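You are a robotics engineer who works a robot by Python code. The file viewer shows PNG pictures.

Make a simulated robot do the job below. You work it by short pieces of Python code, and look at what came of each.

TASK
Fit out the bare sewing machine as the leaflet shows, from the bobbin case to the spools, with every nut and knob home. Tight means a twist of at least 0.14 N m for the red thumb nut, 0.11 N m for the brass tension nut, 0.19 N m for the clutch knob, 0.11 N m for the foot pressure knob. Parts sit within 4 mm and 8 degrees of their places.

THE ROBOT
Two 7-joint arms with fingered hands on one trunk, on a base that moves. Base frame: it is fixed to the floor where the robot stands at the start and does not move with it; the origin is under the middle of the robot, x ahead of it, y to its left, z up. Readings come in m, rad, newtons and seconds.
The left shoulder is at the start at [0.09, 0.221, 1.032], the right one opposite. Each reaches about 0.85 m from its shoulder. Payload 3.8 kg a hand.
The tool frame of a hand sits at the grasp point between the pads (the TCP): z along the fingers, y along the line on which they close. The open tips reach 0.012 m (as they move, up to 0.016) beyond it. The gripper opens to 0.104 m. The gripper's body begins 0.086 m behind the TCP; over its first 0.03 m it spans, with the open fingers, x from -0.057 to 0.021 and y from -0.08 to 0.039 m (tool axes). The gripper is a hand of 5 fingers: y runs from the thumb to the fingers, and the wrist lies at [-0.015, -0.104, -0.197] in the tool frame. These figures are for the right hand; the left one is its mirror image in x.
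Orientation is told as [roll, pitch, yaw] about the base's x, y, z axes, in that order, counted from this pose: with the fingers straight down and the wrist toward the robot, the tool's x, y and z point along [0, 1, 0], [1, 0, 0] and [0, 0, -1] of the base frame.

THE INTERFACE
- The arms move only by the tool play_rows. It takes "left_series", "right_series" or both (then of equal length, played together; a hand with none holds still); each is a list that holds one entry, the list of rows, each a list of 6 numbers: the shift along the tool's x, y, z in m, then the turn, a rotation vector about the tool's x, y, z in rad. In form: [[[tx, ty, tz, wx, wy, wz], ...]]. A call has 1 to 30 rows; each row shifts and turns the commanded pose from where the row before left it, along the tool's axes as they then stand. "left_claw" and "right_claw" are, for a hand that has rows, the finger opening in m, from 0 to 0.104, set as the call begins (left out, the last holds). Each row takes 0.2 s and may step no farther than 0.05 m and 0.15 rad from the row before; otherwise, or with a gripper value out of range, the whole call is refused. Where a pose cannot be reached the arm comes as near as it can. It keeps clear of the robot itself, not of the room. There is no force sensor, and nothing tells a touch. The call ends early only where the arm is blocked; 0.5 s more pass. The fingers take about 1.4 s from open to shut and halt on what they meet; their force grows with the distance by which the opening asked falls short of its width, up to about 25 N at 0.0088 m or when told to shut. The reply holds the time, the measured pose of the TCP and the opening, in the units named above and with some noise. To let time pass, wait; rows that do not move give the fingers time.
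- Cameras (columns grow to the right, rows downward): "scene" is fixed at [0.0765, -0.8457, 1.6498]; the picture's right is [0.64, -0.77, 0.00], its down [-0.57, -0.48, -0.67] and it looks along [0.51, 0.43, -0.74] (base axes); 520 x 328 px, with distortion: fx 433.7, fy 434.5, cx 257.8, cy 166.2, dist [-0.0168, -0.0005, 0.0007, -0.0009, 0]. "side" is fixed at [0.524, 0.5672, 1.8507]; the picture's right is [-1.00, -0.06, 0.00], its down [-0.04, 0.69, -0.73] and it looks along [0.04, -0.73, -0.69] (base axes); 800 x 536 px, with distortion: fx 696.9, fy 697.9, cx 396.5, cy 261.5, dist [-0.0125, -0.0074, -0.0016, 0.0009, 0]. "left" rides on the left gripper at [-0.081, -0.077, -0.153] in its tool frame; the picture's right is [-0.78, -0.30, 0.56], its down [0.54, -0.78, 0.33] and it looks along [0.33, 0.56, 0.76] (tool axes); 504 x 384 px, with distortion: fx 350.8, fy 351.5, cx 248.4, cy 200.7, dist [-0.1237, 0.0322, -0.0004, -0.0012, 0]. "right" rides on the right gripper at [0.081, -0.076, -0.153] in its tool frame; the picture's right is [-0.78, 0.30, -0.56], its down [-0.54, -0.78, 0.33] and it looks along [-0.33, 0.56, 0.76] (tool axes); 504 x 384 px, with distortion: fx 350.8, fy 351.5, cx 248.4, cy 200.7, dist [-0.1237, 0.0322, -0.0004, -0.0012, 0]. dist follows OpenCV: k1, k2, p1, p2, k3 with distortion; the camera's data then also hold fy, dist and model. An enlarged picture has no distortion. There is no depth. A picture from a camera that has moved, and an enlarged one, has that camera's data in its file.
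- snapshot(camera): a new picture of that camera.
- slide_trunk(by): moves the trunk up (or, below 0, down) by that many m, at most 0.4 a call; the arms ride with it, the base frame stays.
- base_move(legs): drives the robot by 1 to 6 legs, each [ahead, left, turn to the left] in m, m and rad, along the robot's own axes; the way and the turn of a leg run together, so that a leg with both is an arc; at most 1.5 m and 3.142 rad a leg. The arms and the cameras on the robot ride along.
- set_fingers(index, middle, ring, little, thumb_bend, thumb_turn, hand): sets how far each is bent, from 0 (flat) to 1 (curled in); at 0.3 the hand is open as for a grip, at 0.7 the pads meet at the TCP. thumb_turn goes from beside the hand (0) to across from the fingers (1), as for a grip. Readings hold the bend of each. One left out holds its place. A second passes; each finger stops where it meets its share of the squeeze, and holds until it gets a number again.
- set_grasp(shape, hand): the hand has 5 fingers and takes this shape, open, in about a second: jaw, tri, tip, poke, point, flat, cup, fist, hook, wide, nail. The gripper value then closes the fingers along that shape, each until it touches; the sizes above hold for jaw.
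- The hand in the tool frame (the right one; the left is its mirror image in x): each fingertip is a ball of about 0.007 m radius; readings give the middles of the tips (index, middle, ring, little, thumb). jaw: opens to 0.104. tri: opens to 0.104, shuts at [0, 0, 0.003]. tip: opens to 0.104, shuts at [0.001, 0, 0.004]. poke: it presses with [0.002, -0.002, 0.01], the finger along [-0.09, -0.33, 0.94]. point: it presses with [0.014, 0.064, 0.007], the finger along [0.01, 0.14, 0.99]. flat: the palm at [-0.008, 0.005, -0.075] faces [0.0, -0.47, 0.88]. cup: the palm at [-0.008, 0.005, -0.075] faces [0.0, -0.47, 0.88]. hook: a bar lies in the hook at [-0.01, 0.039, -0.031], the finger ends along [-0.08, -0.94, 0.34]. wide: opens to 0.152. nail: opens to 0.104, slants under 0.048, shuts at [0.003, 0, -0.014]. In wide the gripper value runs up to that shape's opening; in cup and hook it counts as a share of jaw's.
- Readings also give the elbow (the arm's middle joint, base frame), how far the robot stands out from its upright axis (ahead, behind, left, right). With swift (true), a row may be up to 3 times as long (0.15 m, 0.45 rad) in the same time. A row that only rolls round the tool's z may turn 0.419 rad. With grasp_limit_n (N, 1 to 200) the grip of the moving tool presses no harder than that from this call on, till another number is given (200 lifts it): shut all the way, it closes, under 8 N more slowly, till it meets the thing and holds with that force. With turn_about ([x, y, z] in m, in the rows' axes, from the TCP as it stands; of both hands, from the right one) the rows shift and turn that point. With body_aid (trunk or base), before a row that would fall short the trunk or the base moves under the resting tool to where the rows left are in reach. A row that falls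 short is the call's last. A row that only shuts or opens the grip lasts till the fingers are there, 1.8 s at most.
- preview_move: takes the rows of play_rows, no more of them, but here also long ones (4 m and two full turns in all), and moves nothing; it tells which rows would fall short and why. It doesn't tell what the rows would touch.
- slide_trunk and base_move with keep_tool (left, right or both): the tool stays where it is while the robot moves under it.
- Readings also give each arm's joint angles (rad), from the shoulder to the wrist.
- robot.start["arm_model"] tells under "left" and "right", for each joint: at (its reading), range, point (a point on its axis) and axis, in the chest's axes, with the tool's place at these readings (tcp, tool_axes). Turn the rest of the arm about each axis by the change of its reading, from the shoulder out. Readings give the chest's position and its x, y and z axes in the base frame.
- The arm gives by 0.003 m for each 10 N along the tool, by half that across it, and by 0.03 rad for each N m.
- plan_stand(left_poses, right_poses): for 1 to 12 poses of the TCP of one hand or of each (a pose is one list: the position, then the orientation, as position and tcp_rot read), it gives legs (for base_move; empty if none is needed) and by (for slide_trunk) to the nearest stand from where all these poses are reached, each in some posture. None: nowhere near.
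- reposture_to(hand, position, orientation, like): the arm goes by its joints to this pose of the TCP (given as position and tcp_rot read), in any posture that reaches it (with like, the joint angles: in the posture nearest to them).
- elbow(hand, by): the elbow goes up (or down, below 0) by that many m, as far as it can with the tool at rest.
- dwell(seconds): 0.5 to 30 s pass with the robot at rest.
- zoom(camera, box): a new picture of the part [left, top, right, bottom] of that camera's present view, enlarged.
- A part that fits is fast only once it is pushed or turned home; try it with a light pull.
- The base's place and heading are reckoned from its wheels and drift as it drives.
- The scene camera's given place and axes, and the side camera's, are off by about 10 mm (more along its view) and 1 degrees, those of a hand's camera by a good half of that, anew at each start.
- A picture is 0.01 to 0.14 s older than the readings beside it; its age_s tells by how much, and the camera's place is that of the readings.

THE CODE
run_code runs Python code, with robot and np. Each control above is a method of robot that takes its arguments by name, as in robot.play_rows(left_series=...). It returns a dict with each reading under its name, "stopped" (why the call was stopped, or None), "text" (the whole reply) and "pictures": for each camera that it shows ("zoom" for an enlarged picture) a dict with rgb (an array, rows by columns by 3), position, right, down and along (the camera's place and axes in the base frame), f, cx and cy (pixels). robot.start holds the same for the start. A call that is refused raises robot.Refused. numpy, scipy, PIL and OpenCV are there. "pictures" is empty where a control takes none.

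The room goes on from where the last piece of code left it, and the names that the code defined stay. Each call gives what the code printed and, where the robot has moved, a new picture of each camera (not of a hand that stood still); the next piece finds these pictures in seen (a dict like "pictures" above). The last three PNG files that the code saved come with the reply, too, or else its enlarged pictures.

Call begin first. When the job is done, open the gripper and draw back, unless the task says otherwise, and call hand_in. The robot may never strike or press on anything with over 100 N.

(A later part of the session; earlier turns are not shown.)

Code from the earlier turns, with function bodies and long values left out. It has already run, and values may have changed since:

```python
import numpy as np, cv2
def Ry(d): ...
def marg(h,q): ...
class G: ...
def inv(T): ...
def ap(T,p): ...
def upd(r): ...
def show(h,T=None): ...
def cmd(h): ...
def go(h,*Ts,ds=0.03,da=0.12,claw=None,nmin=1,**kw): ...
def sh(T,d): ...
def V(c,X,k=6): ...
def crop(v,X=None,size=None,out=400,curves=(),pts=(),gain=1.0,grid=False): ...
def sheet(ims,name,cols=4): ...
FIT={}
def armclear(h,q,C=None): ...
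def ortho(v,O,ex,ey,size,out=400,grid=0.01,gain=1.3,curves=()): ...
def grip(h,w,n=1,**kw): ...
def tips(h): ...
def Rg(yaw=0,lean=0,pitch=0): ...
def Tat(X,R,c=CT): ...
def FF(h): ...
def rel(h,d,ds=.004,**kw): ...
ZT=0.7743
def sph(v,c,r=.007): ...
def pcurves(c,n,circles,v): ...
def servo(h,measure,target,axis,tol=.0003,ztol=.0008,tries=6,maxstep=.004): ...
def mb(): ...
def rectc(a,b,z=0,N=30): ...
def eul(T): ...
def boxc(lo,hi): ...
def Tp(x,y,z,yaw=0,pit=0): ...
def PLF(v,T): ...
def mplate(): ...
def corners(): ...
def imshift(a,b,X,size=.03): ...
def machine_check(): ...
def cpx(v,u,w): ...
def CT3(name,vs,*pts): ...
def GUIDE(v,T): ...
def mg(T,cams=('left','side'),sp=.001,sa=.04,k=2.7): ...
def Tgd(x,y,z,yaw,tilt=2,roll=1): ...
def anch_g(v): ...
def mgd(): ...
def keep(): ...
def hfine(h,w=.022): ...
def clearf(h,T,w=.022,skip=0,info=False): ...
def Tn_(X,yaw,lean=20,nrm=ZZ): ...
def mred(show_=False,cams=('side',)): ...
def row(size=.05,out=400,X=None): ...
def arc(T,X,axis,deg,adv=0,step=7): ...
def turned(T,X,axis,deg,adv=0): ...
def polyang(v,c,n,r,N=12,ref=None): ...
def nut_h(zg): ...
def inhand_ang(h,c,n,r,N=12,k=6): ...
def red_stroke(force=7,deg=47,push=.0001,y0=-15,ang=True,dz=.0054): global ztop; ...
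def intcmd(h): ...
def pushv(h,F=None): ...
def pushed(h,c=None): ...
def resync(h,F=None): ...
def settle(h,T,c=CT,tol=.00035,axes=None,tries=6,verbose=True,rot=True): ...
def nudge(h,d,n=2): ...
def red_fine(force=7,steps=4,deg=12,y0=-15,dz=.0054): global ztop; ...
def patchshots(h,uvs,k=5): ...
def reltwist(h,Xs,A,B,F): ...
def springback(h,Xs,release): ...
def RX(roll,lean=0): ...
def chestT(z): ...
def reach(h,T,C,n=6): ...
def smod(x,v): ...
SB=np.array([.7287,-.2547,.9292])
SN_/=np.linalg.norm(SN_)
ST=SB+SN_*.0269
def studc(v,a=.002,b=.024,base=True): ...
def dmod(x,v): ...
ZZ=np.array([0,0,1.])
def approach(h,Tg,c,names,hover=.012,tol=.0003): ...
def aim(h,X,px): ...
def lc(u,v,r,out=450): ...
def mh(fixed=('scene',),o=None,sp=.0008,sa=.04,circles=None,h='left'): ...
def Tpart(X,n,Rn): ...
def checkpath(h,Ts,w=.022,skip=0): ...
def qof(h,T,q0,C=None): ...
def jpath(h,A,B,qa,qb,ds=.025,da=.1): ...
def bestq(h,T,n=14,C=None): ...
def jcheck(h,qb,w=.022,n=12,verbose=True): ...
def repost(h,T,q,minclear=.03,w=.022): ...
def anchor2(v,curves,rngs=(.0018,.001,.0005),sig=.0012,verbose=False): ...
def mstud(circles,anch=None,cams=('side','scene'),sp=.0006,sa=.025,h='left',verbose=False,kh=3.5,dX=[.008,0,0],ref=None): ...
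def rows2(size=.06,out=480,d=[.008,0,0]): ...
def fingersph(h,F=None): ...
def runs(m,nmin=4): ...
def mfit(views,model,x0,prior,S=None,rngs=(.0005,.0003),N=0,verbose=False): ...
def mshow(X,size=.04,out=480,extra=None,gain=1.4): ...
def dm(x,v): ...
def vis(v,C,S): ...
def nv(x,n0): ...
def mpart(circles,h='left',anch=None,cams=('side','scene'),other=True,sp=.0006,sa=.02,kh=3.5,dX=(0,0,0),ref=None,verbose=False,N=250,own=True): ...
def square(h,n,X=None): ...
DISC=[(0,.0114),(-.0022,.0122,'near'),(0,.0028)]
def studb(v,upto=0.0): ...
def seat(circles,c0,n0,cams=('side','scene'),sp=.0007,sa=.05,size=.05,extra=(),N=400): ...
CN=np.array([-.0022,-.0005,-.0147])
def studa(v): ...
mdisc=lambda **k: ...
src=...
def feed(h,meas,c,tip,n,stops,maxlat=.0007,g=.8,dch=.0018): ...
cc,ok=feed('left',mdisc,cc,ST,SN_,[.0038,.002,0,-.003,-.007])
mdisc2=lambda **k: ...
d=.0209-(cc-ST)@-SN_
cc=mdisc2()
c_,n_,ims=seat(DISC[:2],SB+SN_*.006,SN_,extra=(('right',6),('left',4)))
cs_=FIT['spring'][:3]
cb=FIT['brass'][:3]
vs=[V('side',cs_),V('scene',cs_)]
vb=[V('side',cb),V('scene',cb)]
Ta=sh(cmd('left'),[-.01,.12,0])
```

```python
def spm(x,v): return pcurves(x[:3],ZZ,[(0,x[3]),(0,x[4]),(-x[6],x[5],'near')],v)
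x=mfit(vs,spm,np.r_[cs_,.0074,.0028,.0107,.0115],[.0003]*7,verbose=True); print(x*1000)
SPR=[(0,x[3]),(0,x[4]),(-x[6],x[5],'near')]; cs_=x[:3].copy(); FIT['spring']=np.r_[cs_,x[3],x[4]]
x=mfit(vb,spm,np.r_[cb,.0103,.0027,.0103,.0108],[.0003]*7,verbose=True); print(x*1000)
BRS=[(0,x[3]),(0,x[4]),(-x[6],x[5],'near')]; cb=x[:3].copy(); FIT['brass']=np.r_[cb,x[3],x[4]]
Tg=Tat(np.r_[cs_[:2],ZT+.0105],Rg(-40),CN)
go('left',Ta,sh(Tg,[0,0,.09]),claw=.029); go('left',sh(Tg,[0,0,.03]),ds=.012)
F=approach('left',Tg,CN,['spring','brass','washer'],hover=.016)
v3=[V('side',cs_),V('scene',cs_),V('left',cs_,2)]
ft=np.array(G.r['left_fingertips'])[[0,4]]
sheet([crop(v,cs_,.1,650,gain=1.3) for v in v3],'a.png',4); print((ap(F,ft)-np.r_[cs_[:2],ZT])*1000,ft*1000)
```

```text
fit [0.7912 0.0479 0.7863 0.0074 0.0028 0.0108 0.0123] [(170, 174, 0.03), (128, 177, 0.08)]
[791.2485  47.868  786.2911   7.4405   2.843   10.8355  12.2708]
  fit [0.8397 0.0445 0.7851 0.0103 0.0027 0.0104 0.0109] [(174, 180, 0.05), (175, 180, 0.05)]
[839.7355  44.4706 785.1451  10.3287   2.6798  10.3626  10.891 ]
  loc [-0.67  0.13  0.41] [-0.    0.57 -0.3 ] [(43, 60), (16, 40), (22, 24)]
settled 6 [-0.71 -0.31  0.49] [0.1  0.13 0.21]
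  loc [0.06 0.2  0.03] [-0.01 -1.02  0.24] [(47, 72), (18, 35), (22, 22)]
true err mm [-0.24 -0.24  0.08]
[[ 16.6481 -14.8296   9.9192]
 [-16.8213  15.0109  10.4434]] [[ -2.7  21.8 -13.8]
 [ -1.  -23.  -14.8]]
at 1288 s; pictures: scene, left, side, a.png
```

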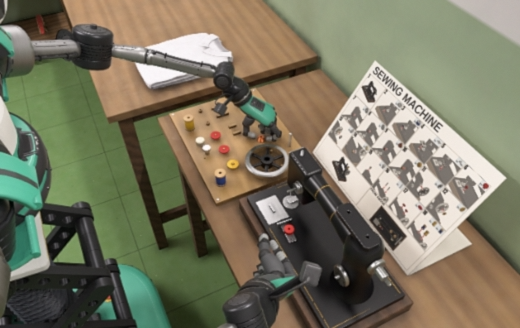

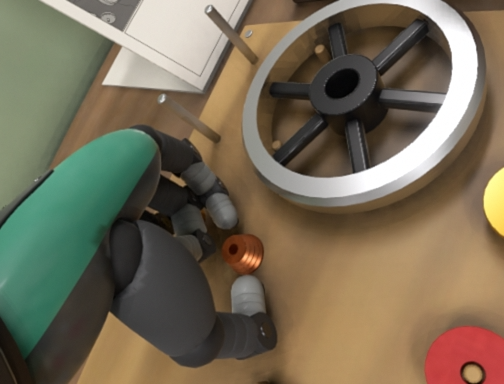

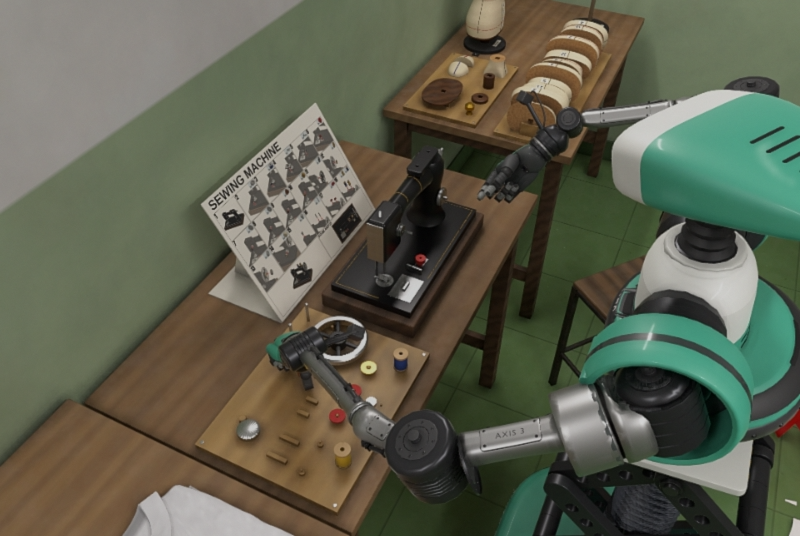

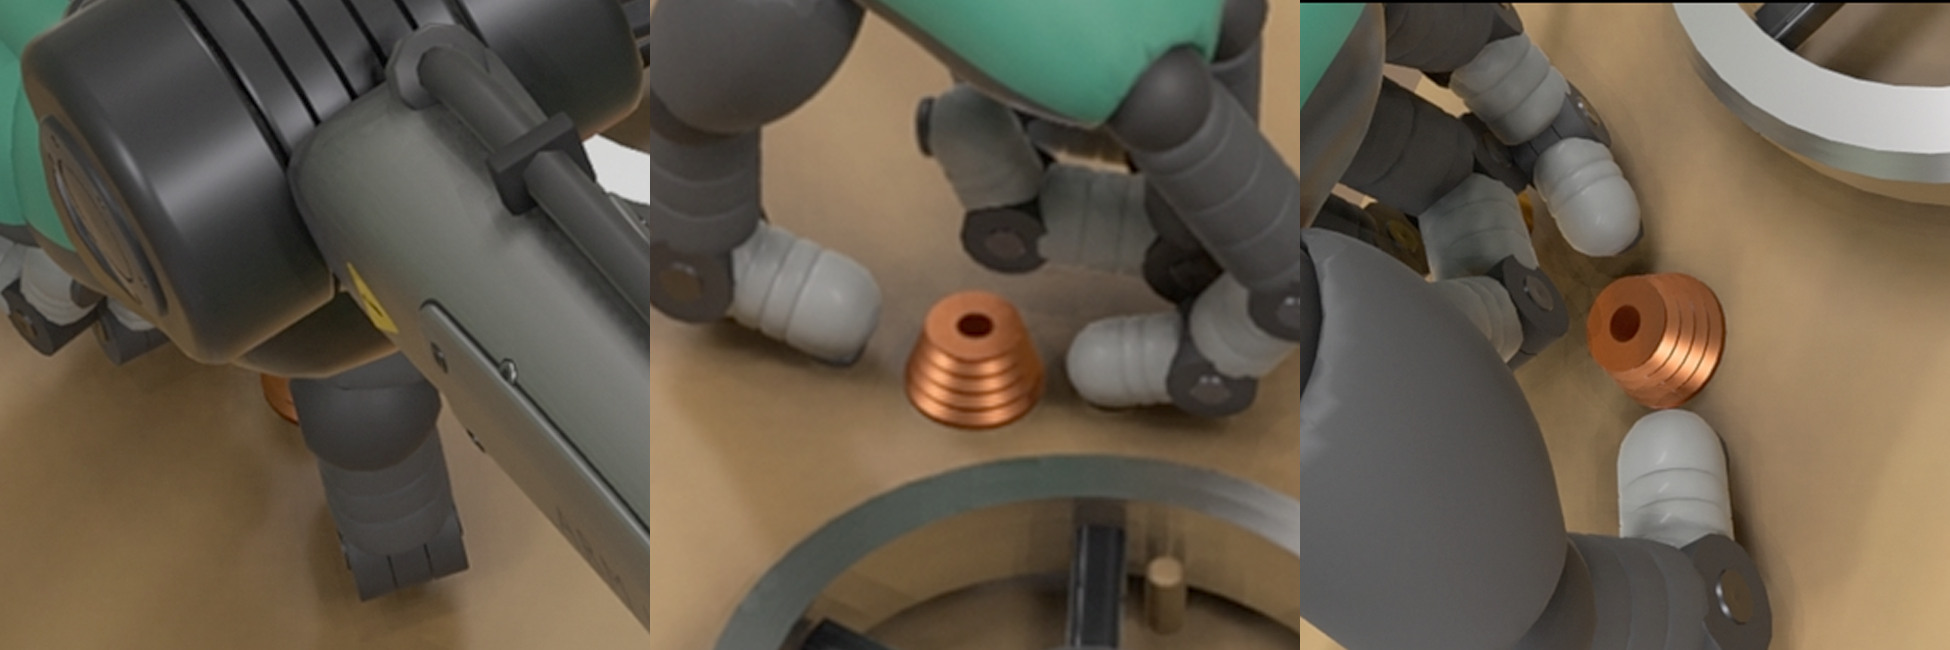

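```python
rel('left',[0.0002,0.0001,-.0028],ds=.0015); print(pushv('left')*1000)
F=FF('left'); G.ch=ap(inv(F),cs_); G.nh=F[:3,:3].T@ZZ
grip('left',0.0,grasp_limit_n=5); print(G.r['left_grip_width'],tips('left')[::4])
msp=lambda **k:mpart(SPR,'left',None,cams=('scene',),other=False,ref=cs_,kh=4,**k)
cc,nn=msp(sa=.04,sp=.001); ims=mshow(cc-nn*.005,.05)
if nn[2]>.99:
    rel('left',[0,0,.005],ds=.0015); cc,nn=msp(sa=.04,sp=.001); print(tips('left')[::4])
    upd(robot.dwell(seconds=6)); cc,nn=msp(); ims+=mshow(cc-nn*.005,.05)
sheet(ims,'a.png',4)
```

```text
[ 0.7565 -0.5511 -1.1927]
0.0152 [[-3.5, 14.0, -13.9], [-2.8, -17.6, -15.1]]
  rel [-0.75  0.23 -0.38] n [-0.055 -0.029  0.998] inhand [ -2.5  -1.3 -18.2] 0.0152
  rel [-0.71 -1.3   0.71] n [-0.003 -0.063  0.998] inhand [ -3.8  -0.4 -16.5] 0.014
[[-2.5, 14.0, -13.2], [-3.6, -15.9, -14.7]]
  rel [-1.48 -0.75  0.9 ] n [-0.041 -0.042  0.998] inhand [ -3.9  -1.3 -16.7] 0.0146
at 1297 s; pictures: scene, left, side, a.png
```

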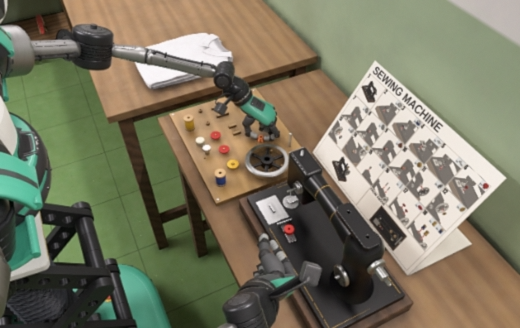

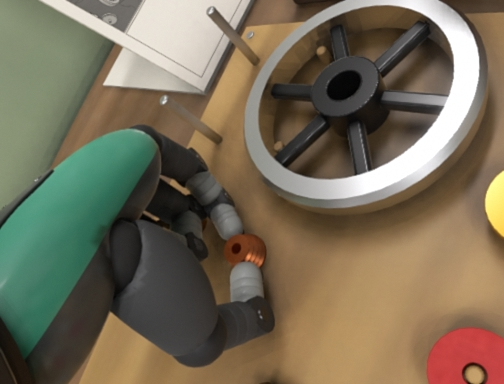

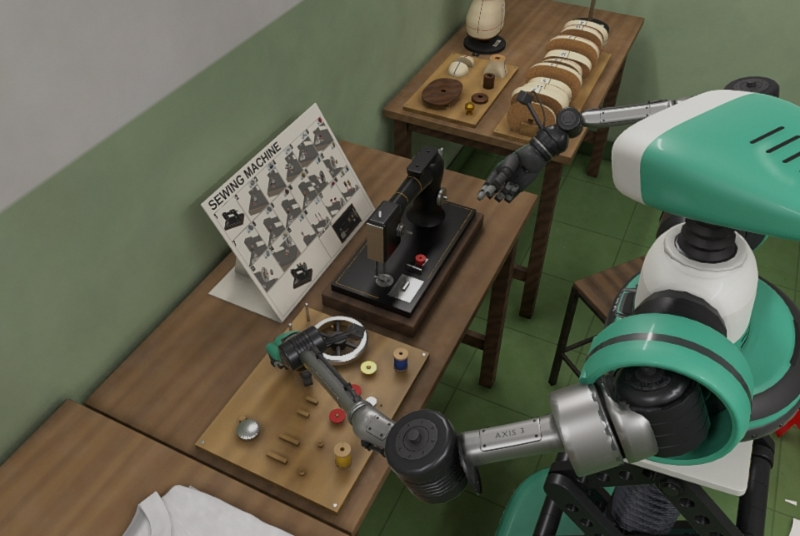

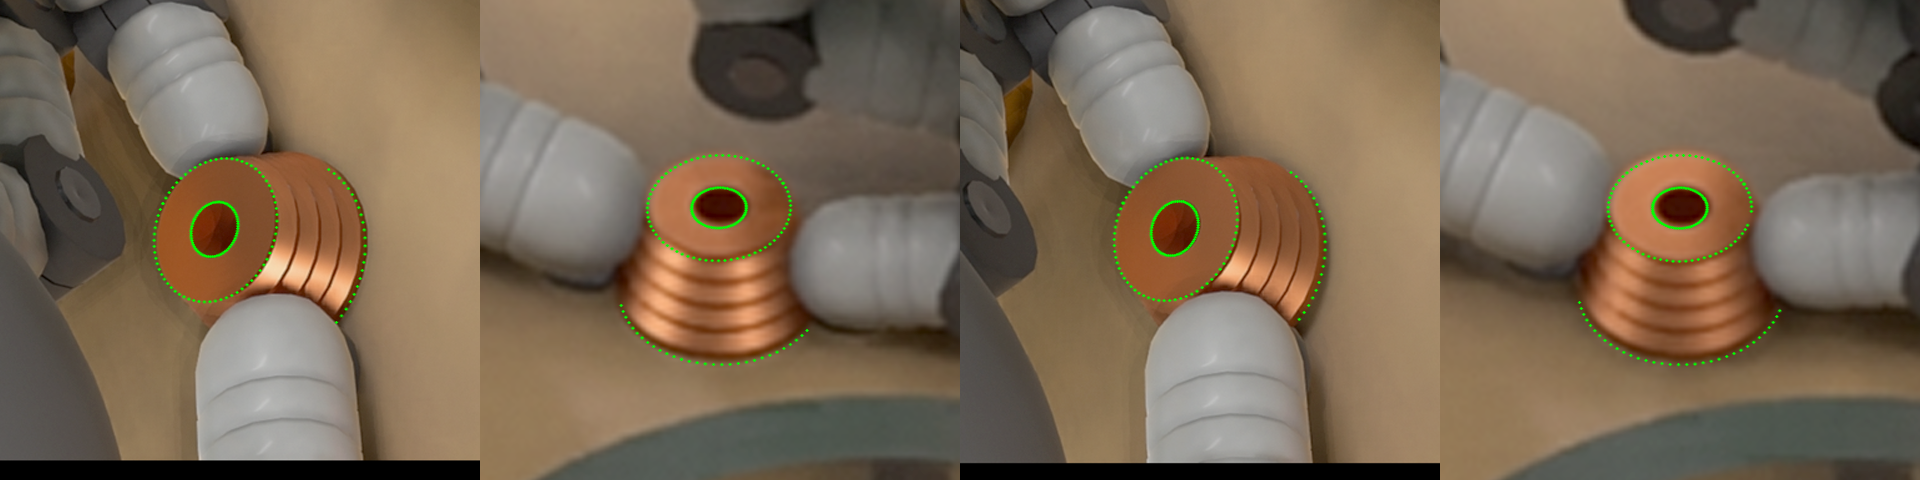

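```python
ims=[]
for k in range(2):
    rel('left',[0,0,.0025],ds=.00125); cc,nn=msp(sa=.03,sp=.001); print(tips('left')[::4])
ims+=mshow(cc-nn*.005,.05)
upd(robot.dwell(seconds=10)); cc,nn=msp(); ims+=mshow(cc-nn*.005,.05)
sheet(ims,'a.png',4)
```

```text
rel [-0.96 -1.11  4.57] n [-0.066 -0.048  0.997] inhand [ -4.   -1.3 -16.5] 0.0146
[[-2.4, 14.3, -13.5], [-3.6, -15.9, -14.7]]
  rel [-1.65 -1.15  7.07] n [-0.044 -0.052  0.998] inhand [ -4.   -1.5 -16.9] 0.0146
[[-2.4, 14.3, -13.5], [-3.6, -15.9, -14.7]]
  rel [-1.05 -1.2   6.88] n [ 0.025 -0.065  0.998] inhand [ -3.7  -0.9 -16.8] 0.0148
at 1308 s; pictures: scene, left, side, a.png
```

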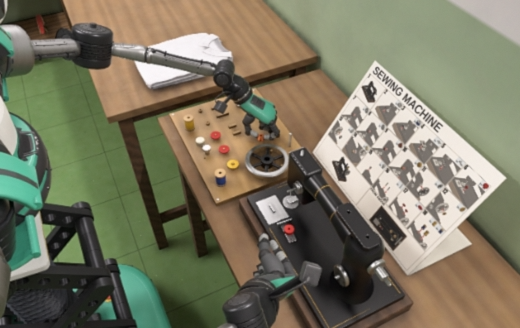

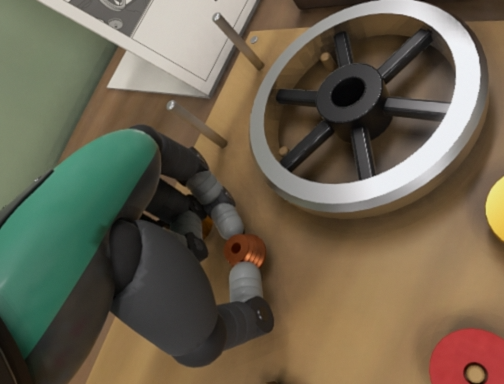

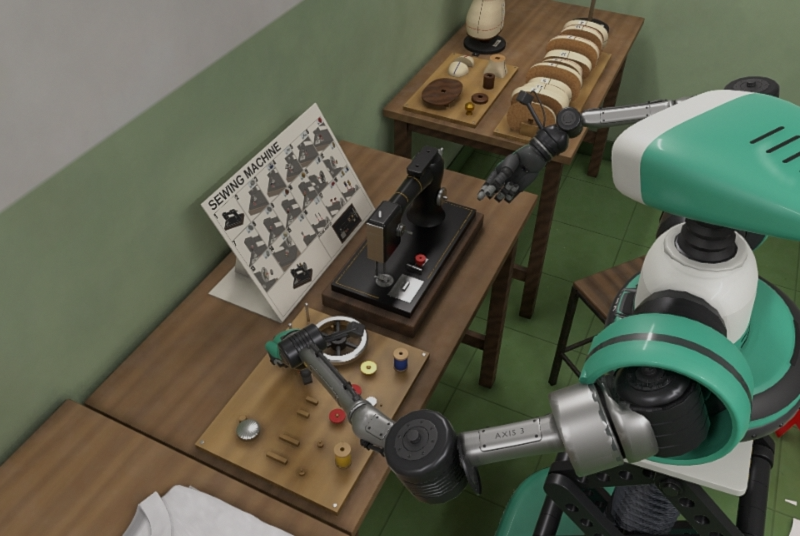

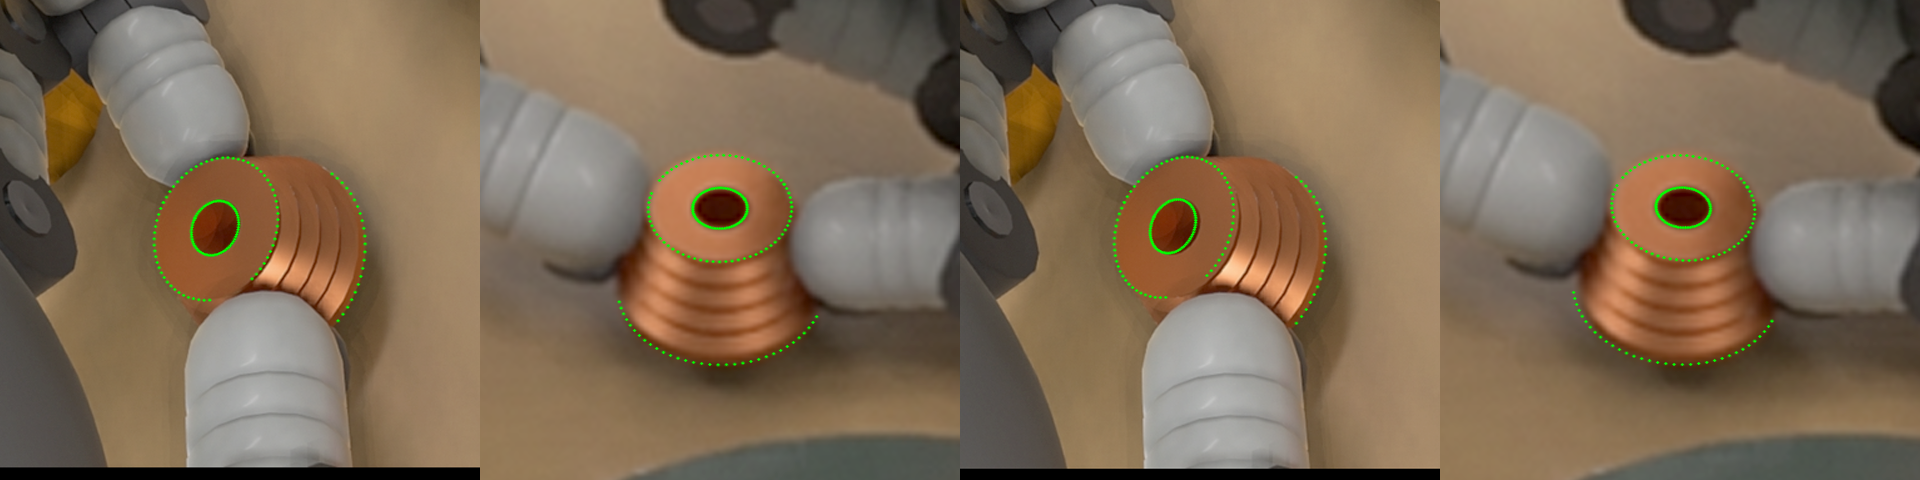

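```python
SPR=[(0,.00744),(0,.00284),(-.0117,.0107,'near')]
rel('left',[0,0,.06],ds=.01)
T2=Tpart([.72,-.03,.91],Ry(-45)@ZZ,Ry(-45)@Rg(-50))
T3_=Tpart([.665,-.15,.929],SN_,RX(90)); T4=Tpart(ST+SN_*.036,SN_,RX(90)); T5=Tpart(ST+SN_*.021,SN_,RX(90))
assert checkpath('left',[T2,T3_,T4,T5])
go('left',T2,T3_,T4,ds=.02,da=.1); go('left',T5,ds=.008); print(show('left'))
G.off=.006
mspr=lambda **k:mpart(SPR,'left',studa,dX=(.014,0,0),ref=ST,**k)[0]
cc=mspr(sa=.05,sp=.001,verbose=True,N=500)
sheet(mshow(cc+[.012,0,0],.05,480,studa),'a.png',4)
```

```text
marg 0.58 clear (0.0042, [0, -18, 4]) arm 0.129 hh 0.055 [ 0.96  0.17 -1.44  1.58 -0.68 -0.66  0.01]
left p=[ 0.6989 -0.257   0.9326] rpy=[ 87.5  -0.1 -93.2] w=0.0144 q=[ 0.96  0.18 -1.43  1.59 -0.66 -0.65 -0.02]
  anch left [0.19 0.47 0.08] 68 78
  anch right [ 0.32 -0.36 -0.26] 150 165
  fit [ 0.6819 -0.2549  0.9288 -0.0012  0.0017] [(94, 136, 0.07), (2, 23, 0.23), (92, 147, 0.11), (28, 45, 0.04)]
  rel [-19.88  -0.12  -0.36] n [-0.995  0.083 -0.055] inhand [ -4.4  -1.4 -15.8] 0.0144
at 1317 s; pictures: scene, left, side, a.png
```

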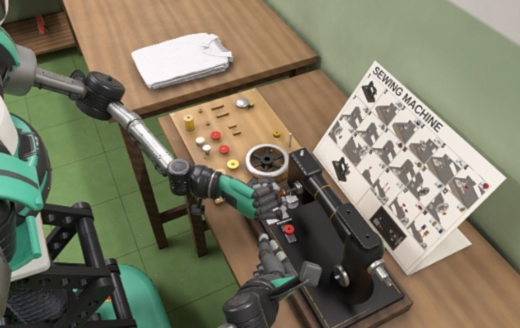

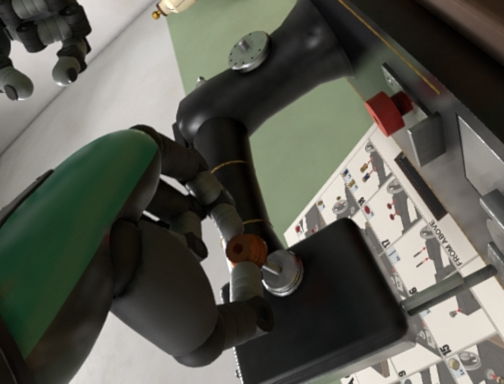

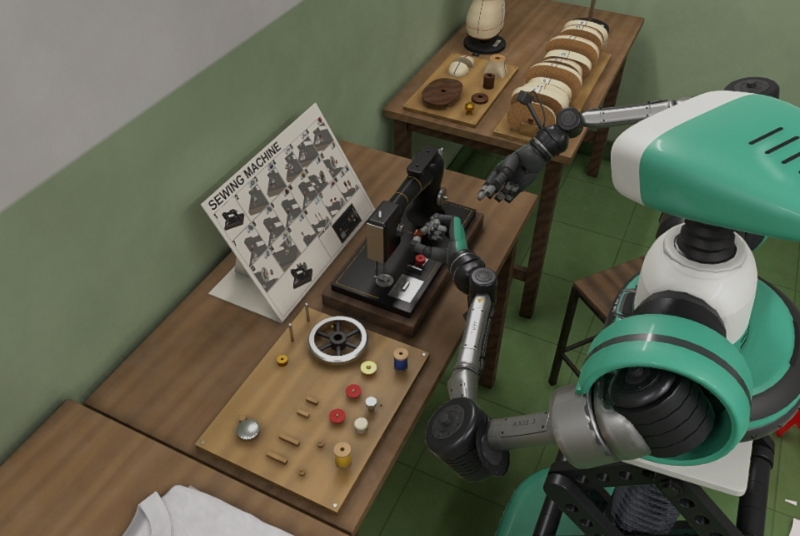

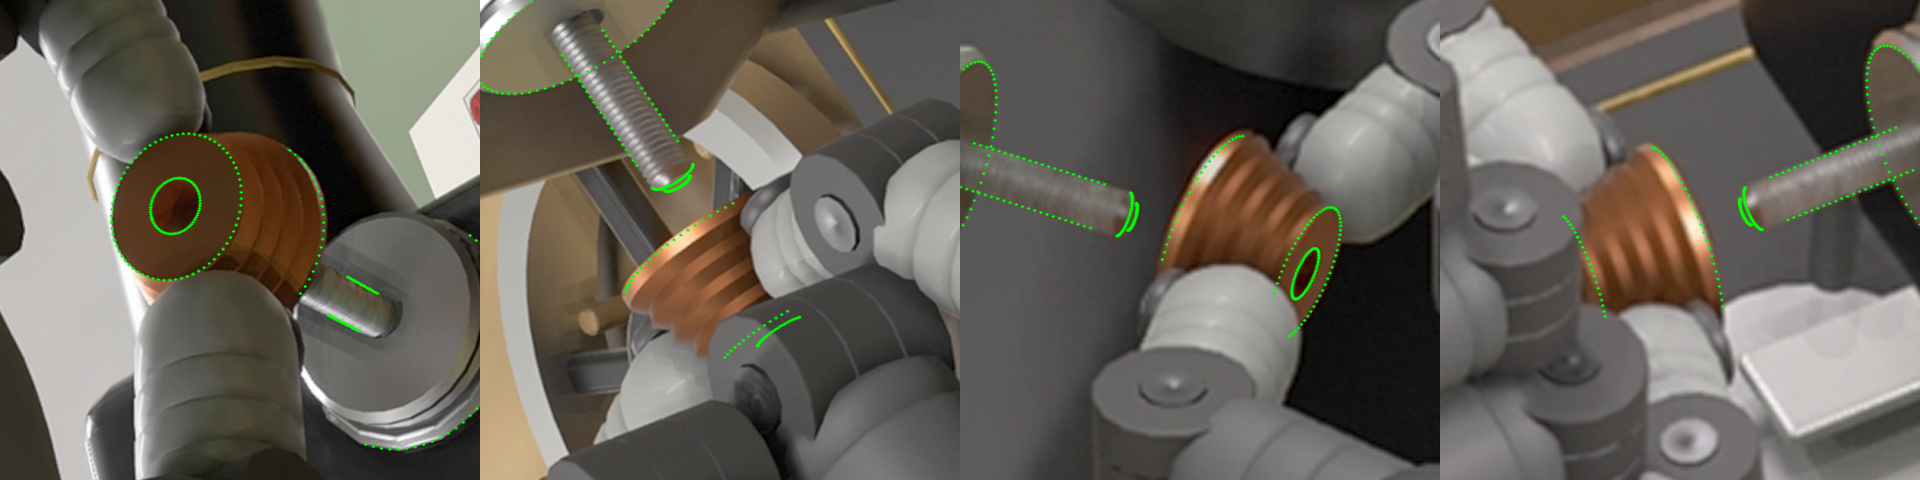

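```python
square('left',SN_,ST+SN_*.017)
def mspr(**k):
    c,n=mpart(SPR,'left',studa,dX=(.010,0,0),ref=ST,**k); return c-n*.012
cc=mspr(sa=.04)
if np.linalg.norm(G.n-SN_)>.03: square('left',SN_,ST+SN_*.016); cc=mspr()
cc=servo('left',mspr,ST+SN_*.002,SN_,tol=.0003)
sheet(mshow(cc,.045,480,studa),'a.png',4)
```

```text
rel [-16.95   0.26  -0.96] n [-1.    -0.005  0.017] inhand [ -4.5  -1.6 -16.1] 0.0144
  rel [-16.93   0.25  -0.98] n [-1.    -0.002  0.015] inhand [ -4.5  -1.6 -16.1] 0.0144
  servo 0 [-2.93  0.29 -1.15]
  rel [-15.04   0.1    0.69] n [-0.998  0.046 -0.039] inhand [ -4.9  -2.  -16.7] 0.0144
  servo 1 [-1.06 -0.45  1.16]
  rel [-13.62   0.62  -0.45] n [-1.    -0.004  0.019] inhand [ -4.5  -1.6 -16.2] 0.0144
  servo 2 [ 0.38  0.68 -0.68]
  rel [-13.33   0.6   -0.05] n [-1.     0.015 -0.007] inhand [ -4.5  -1.6 -16. ] 0.0144
  servo 3 [0.67 0.43 0.03]
  rel [-13.52  -0.69  -0.03] n [-1.     0.017 -0.004] inhand [ -4.3  -1.4 -15.7] 0.0144
  servo 4 [ 0.48 -0.88  0.02]
  rel [-13.77  -0.56  -0.32] n [-1.     0.002  0.009] inhand [ -4.4  -1.5 -16. ] 0.0144
  servo 5 [ 0.23 -0.58 -0.42]
  rel [-14.     0.85   0.32] n [-1.     0.006  0.006] inhand [ -4.3  -1.4 -15.8] 0.0144
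  servo 6 [0.   0.78 0.25]
at 1321 s; pictures: scene, left, side, a.png
```

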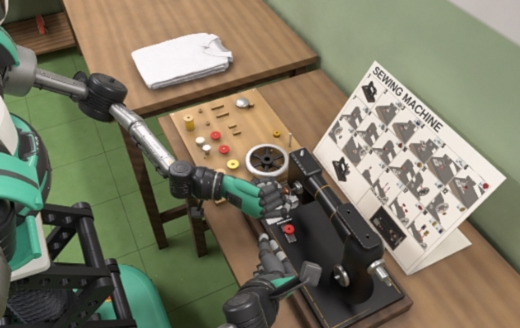

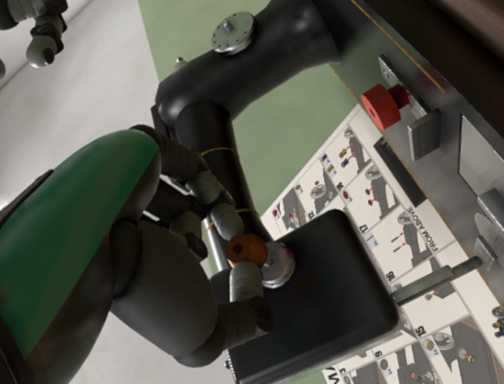

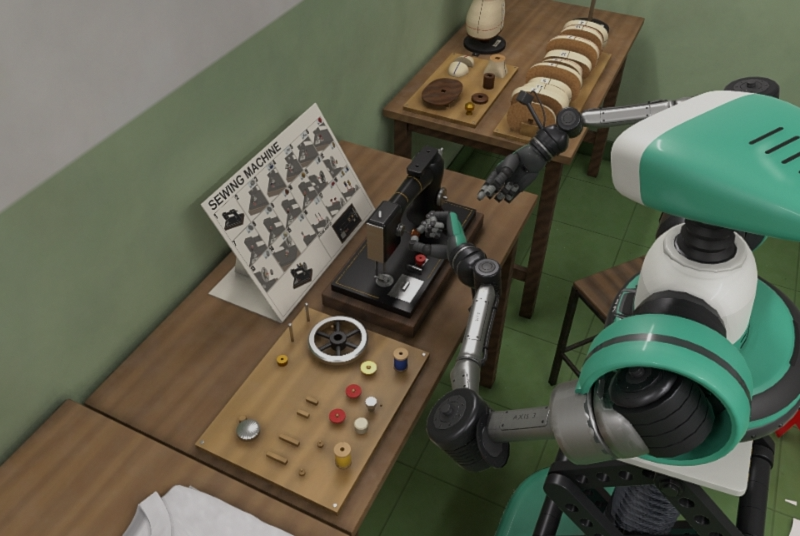

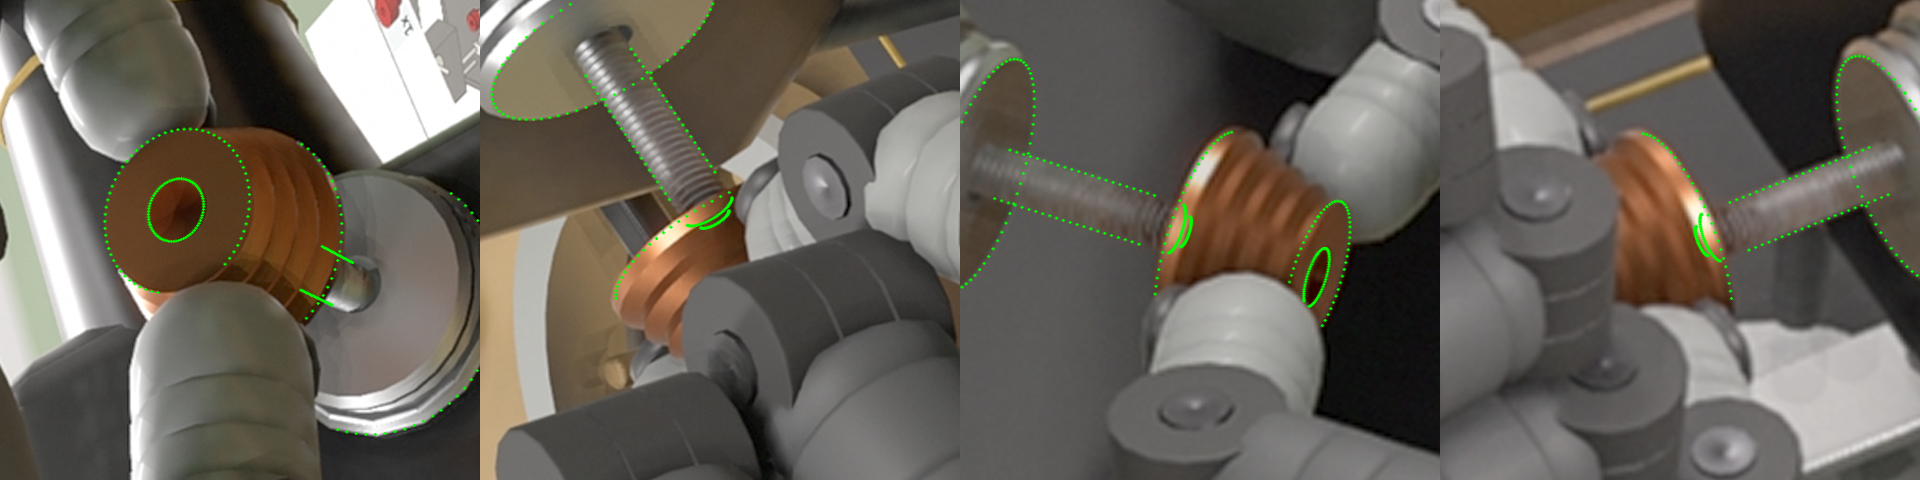

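```python
cc,ok=feed('left',mspr,cc,ST,SN_,[0,-.002,-.005,-.009],maxlat=.001,g=.6)
sheet(mshow(cc,.045,480,studa),'a.png',4); print(ok,pushv('left')*1000)
```

```text
rel [-11.94  -1.14  -0.62] n [-0.999 -0.031 -0.022] inhand [ -4.2  -0.5 -15.5] 0.014
  rel [-9.63  0.25 -0.26] n [-0.999 -0.036 -0.027] inhand [ -4.6  -0.8 -16.1] 0.014
  rel [-7.89 -0.37  0.21] n [-0.999 -0.032 -0.008] inhand [ -4.7  -1.  -16.5] 0.014
  rel [-2.32 -1.33 -0.79] n [-0.998 -0.031 -0.051] inhand [ -4.9  -0.3 -15.4] 0.014
True [0.4393 0.3469 0.2062]
at 1324 s; pictures: scene, left, side, a.png
```

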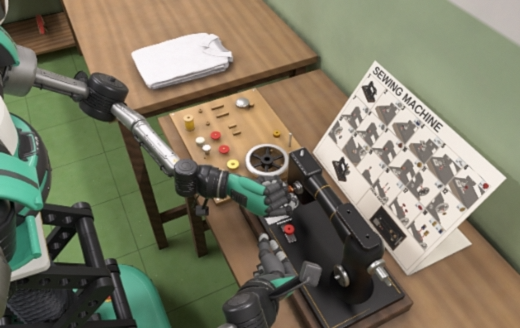

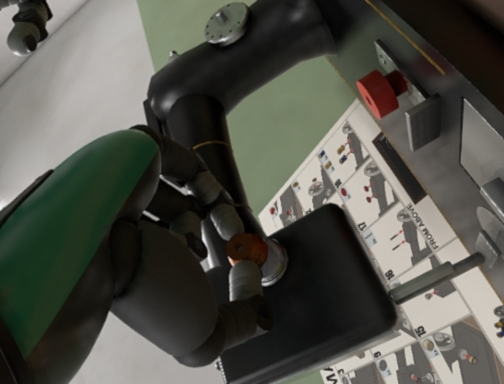

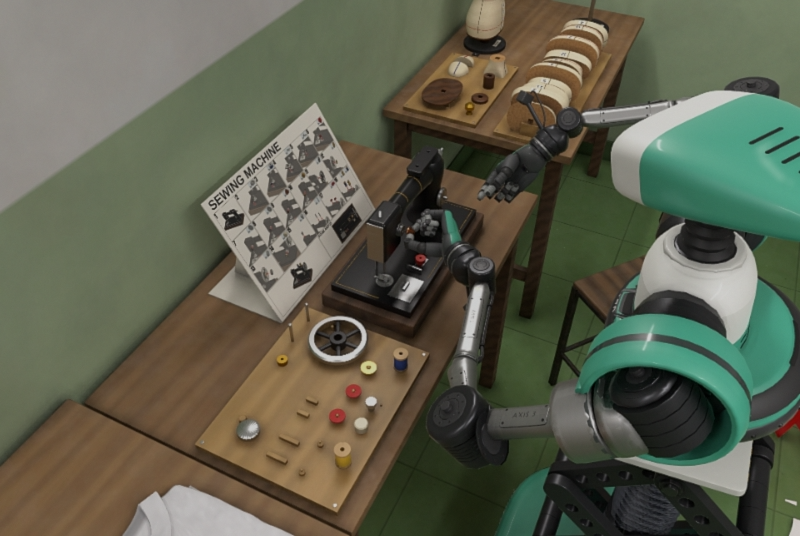

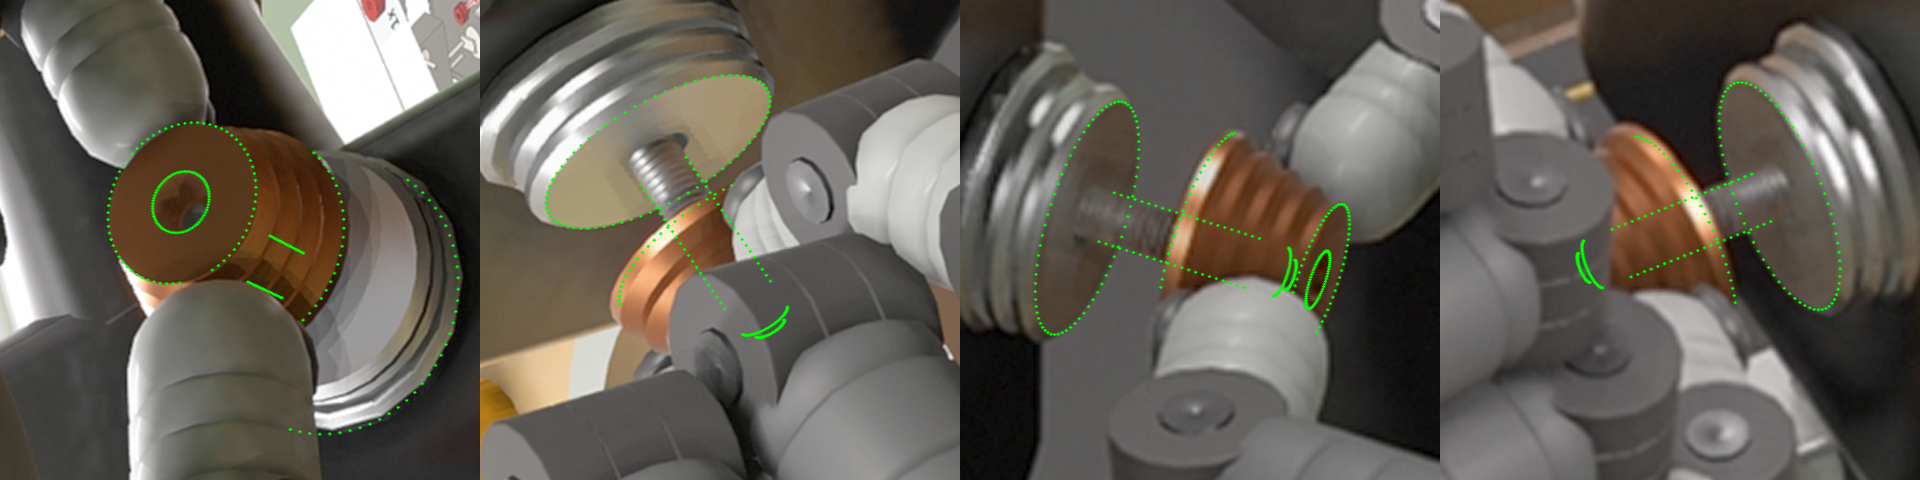

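```python
def mspr2(**k):
    c,n=mpart(SPR,'left',None,dX=(.006,0,0),ref=ST,other=False,**k); return c-n*.012
rel('left',-SN_*.005+[0,.0005,.0001],ds=.0015); cc=mspr2(); print(pushv('left')*1000)
rel('left',-SN_*.004,ds=.0015); cc=mspr2(); print(pushv('left')*1000)
d=.0209-(cc-ST)@-SN_; print('left to go',d)
rel('left',-SN_*(np.clip(d,0,.004)+.0012),ds=.001); cc=mspr2(); print(pushv('left')*1000)
grip('left',.028); rel('left',SN_*.045,ds=.008)
c_,n_,ims=seat(SPR,SB+SN_*.018,SN_,extra=(('right',6),('left',4))); sheet(ims,'a.png',4)
```

```text
rel [ 2.57 -0.1  -0.23] n [-0.997 -0.037 -0.063] inhand [ -5.1  -0.6 -15.2] 0.0139
[ 0.8393  0.1517 -0.3192]
  rel [ 6.58 -0.39 -1.  ] n [-1.    -0.005 -0.026] inhand [ -5.   -0.5 -15.3] 0.014
[0.4369 0.5341 0.5469]
left to go 0.002323676374099932
  rel [ 9.3   0.17 -0.6 ] n [-0.999  0.028 -0.039] inhand [ -5.3  -1.3 -15.9] 0.0142
[0.8995 0.3559 0.0885]
seat [ 0.09  0.22 -0.69] n [-0.999  0.004  0.036] tilt 2.1
at 1330 s; pictures: scene, left, side, a.png
```

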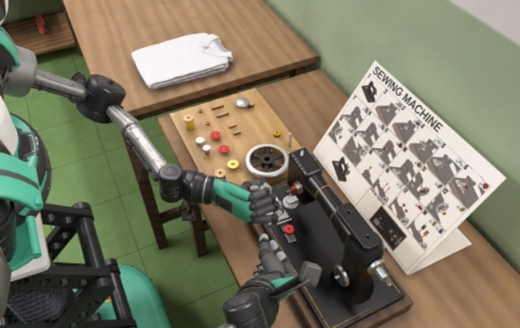

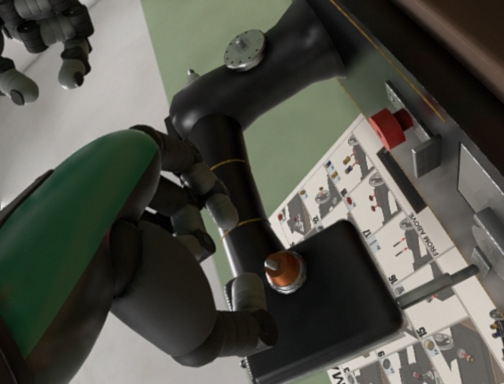

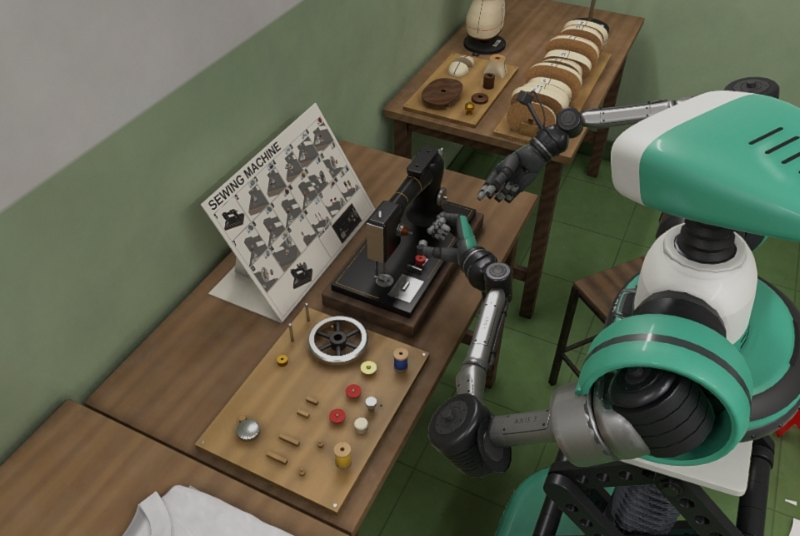

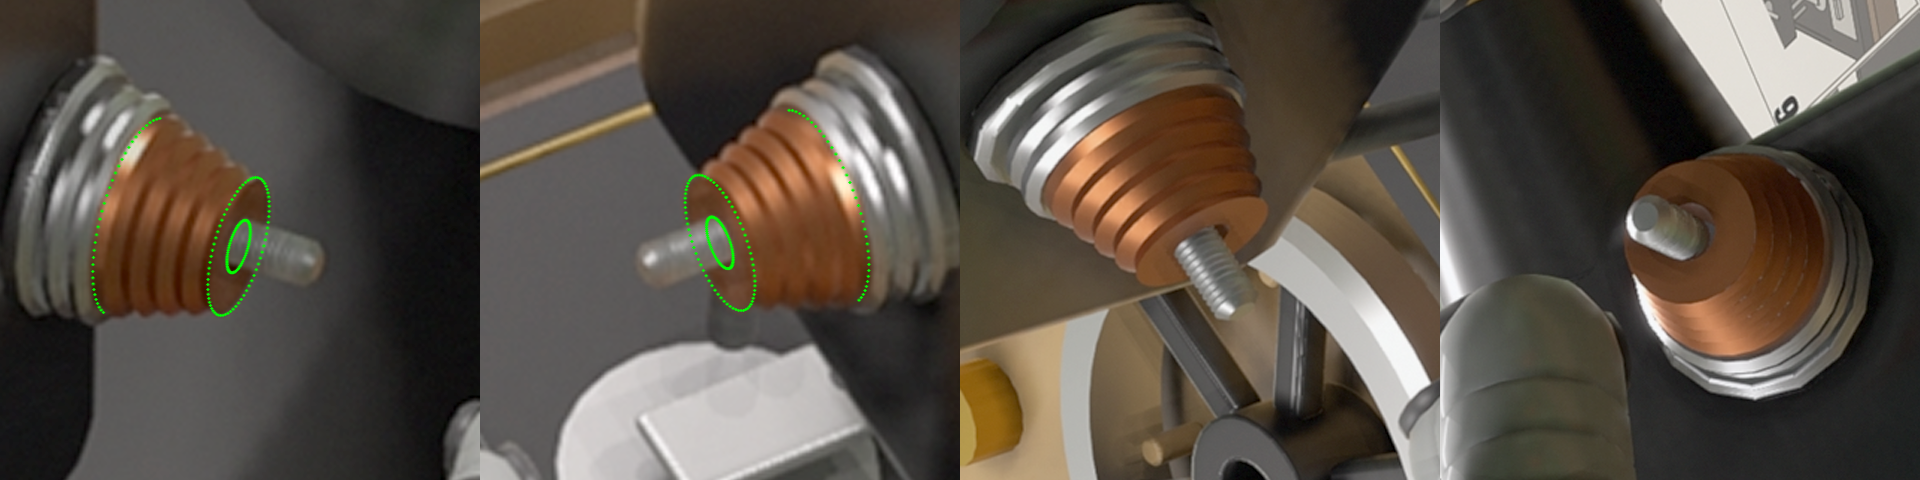

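```python
G.box.append(((.710,-.267,.917),(.729,-.242,.941)))
Ta=sh(cmd('left'),[-.01,.12,0])
for yaw in (10,-10,-25,-40):
    Tg=Tat(np.r_[cb[:2],ZT+.008],Rg(yaw),CN); print(yaw,end=' '); checkpath('left',[Ta,sh(Tg,[0,0,.10]),sh(Tg,[0,0,.0])])
Xn=ST+SN_*.003
q=np.array(G.r['left_joint angles'])
for rr in (range(90,-1,-15),range(90,181,15)):
    q=np.array(G.r['left_joint angles']); s=''
    for ro in rr:
        T=Tat(Xn,RX(ro),CN); q_=qof('left',T,q)
        if q_ is None: s+=f' {ro}:-'; break
        q=q_; s+=f' {ro}:{marg("left",q):.2f}/{clearf("left",T,.03,.04):.3f}/{armclear("left",q):.2f}'
    print(s)
```

```text
10 marg 0.47 clear (-0.0085, [0, -30, -16]) arm 0.114 hh 0.077 [ 0.95  0.07 -0.6   0.88  0.09 -1.05  0.66]
-10 marg 0.54 clear (-0.0085, [0, -30, -16]) arm 0.124 hh 0.077 [ 1.01  0.21 -0.79  0.88  0.52 -0.91  0.3 ]
-25 marg 0.54 clear (-0.0085, [0, -30, -16]) arm 0.129 hh 0.077 [ 1.1   0.26 -0.94  0.79  0.91 -0.81 -0.08]
-40 marg 0.54 clear (-0.0082, [-2, 23, -3]) arm 0.131 hh 0.077 [ 1.21  0.22 -1.07  0.57  1.35 -0.8  -0.58]
 90:0.54/0.018/0.13 75:0.50/0.017/0.10 60:0.46/0.017/0.08 45:0.39/0.018/0.05 30:0.30/0.018/0.03 15:0.18/0.017/0.02 0:-
 90:0.54/0.018/0.13 105:0.53/0.018/0.15 120:0.49/0.018/0.16 135:0.42/0.018/0.16 150:0.34/0.018/0.16 165:0.23/0.018/0.16 180:0.12/0.018/0.16
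at 1330 s; pictures: none, as the robot has not moved
```

```python
FIT['wheelrim']=np.r_[.7638,-.0438,.797,.048]
Tg=Tat(np.r_[cb[:2],ZT+.0105],Rg(-25),CN)
go('left',Ta,sh(Tg,[0,0,.09]),claw=.030); go('left',sh(Tg,[0,0,.03]),ds=.012)
F=approach('left',Tg,CN,['brass'],hover=.016)
v3=[V('side',cb),V('scene',cb),V('left',cb,2)]
ft=np.array(G.r['left_fingertips'])[[0,4]]
sheet([crop(v,cb,.07,650,[sph(v,ap(F,t)) for t in ft],gain=1.3) for v in v3],'a.png',4); print((ap(F,ft)-np.r_[cb[:2],ZT])*1000,ft*1000)
```

```text
loc [ 0.11 -0.28  0.76] [ 0. -0.  0.] [(61, 68)]
settled 2 [-0.04 -0.13  0.01] [-0.07 -0.01 -0.14]
  loc [ 0.22 -0.41 -0.08] [ 0. -0.  0.] [(61, 67)]
true err mm [ 0.06 -0.25 -0.83]
[[ 19.9862 -10.047    9.0888]
 [-20.2852  10.065   10.1573]] [[ -2.6  21.7 -14.1]
 [ -1.5 -23.3 -15.2]]
at 1340 s; pictures: scene, left, side, a.png
```

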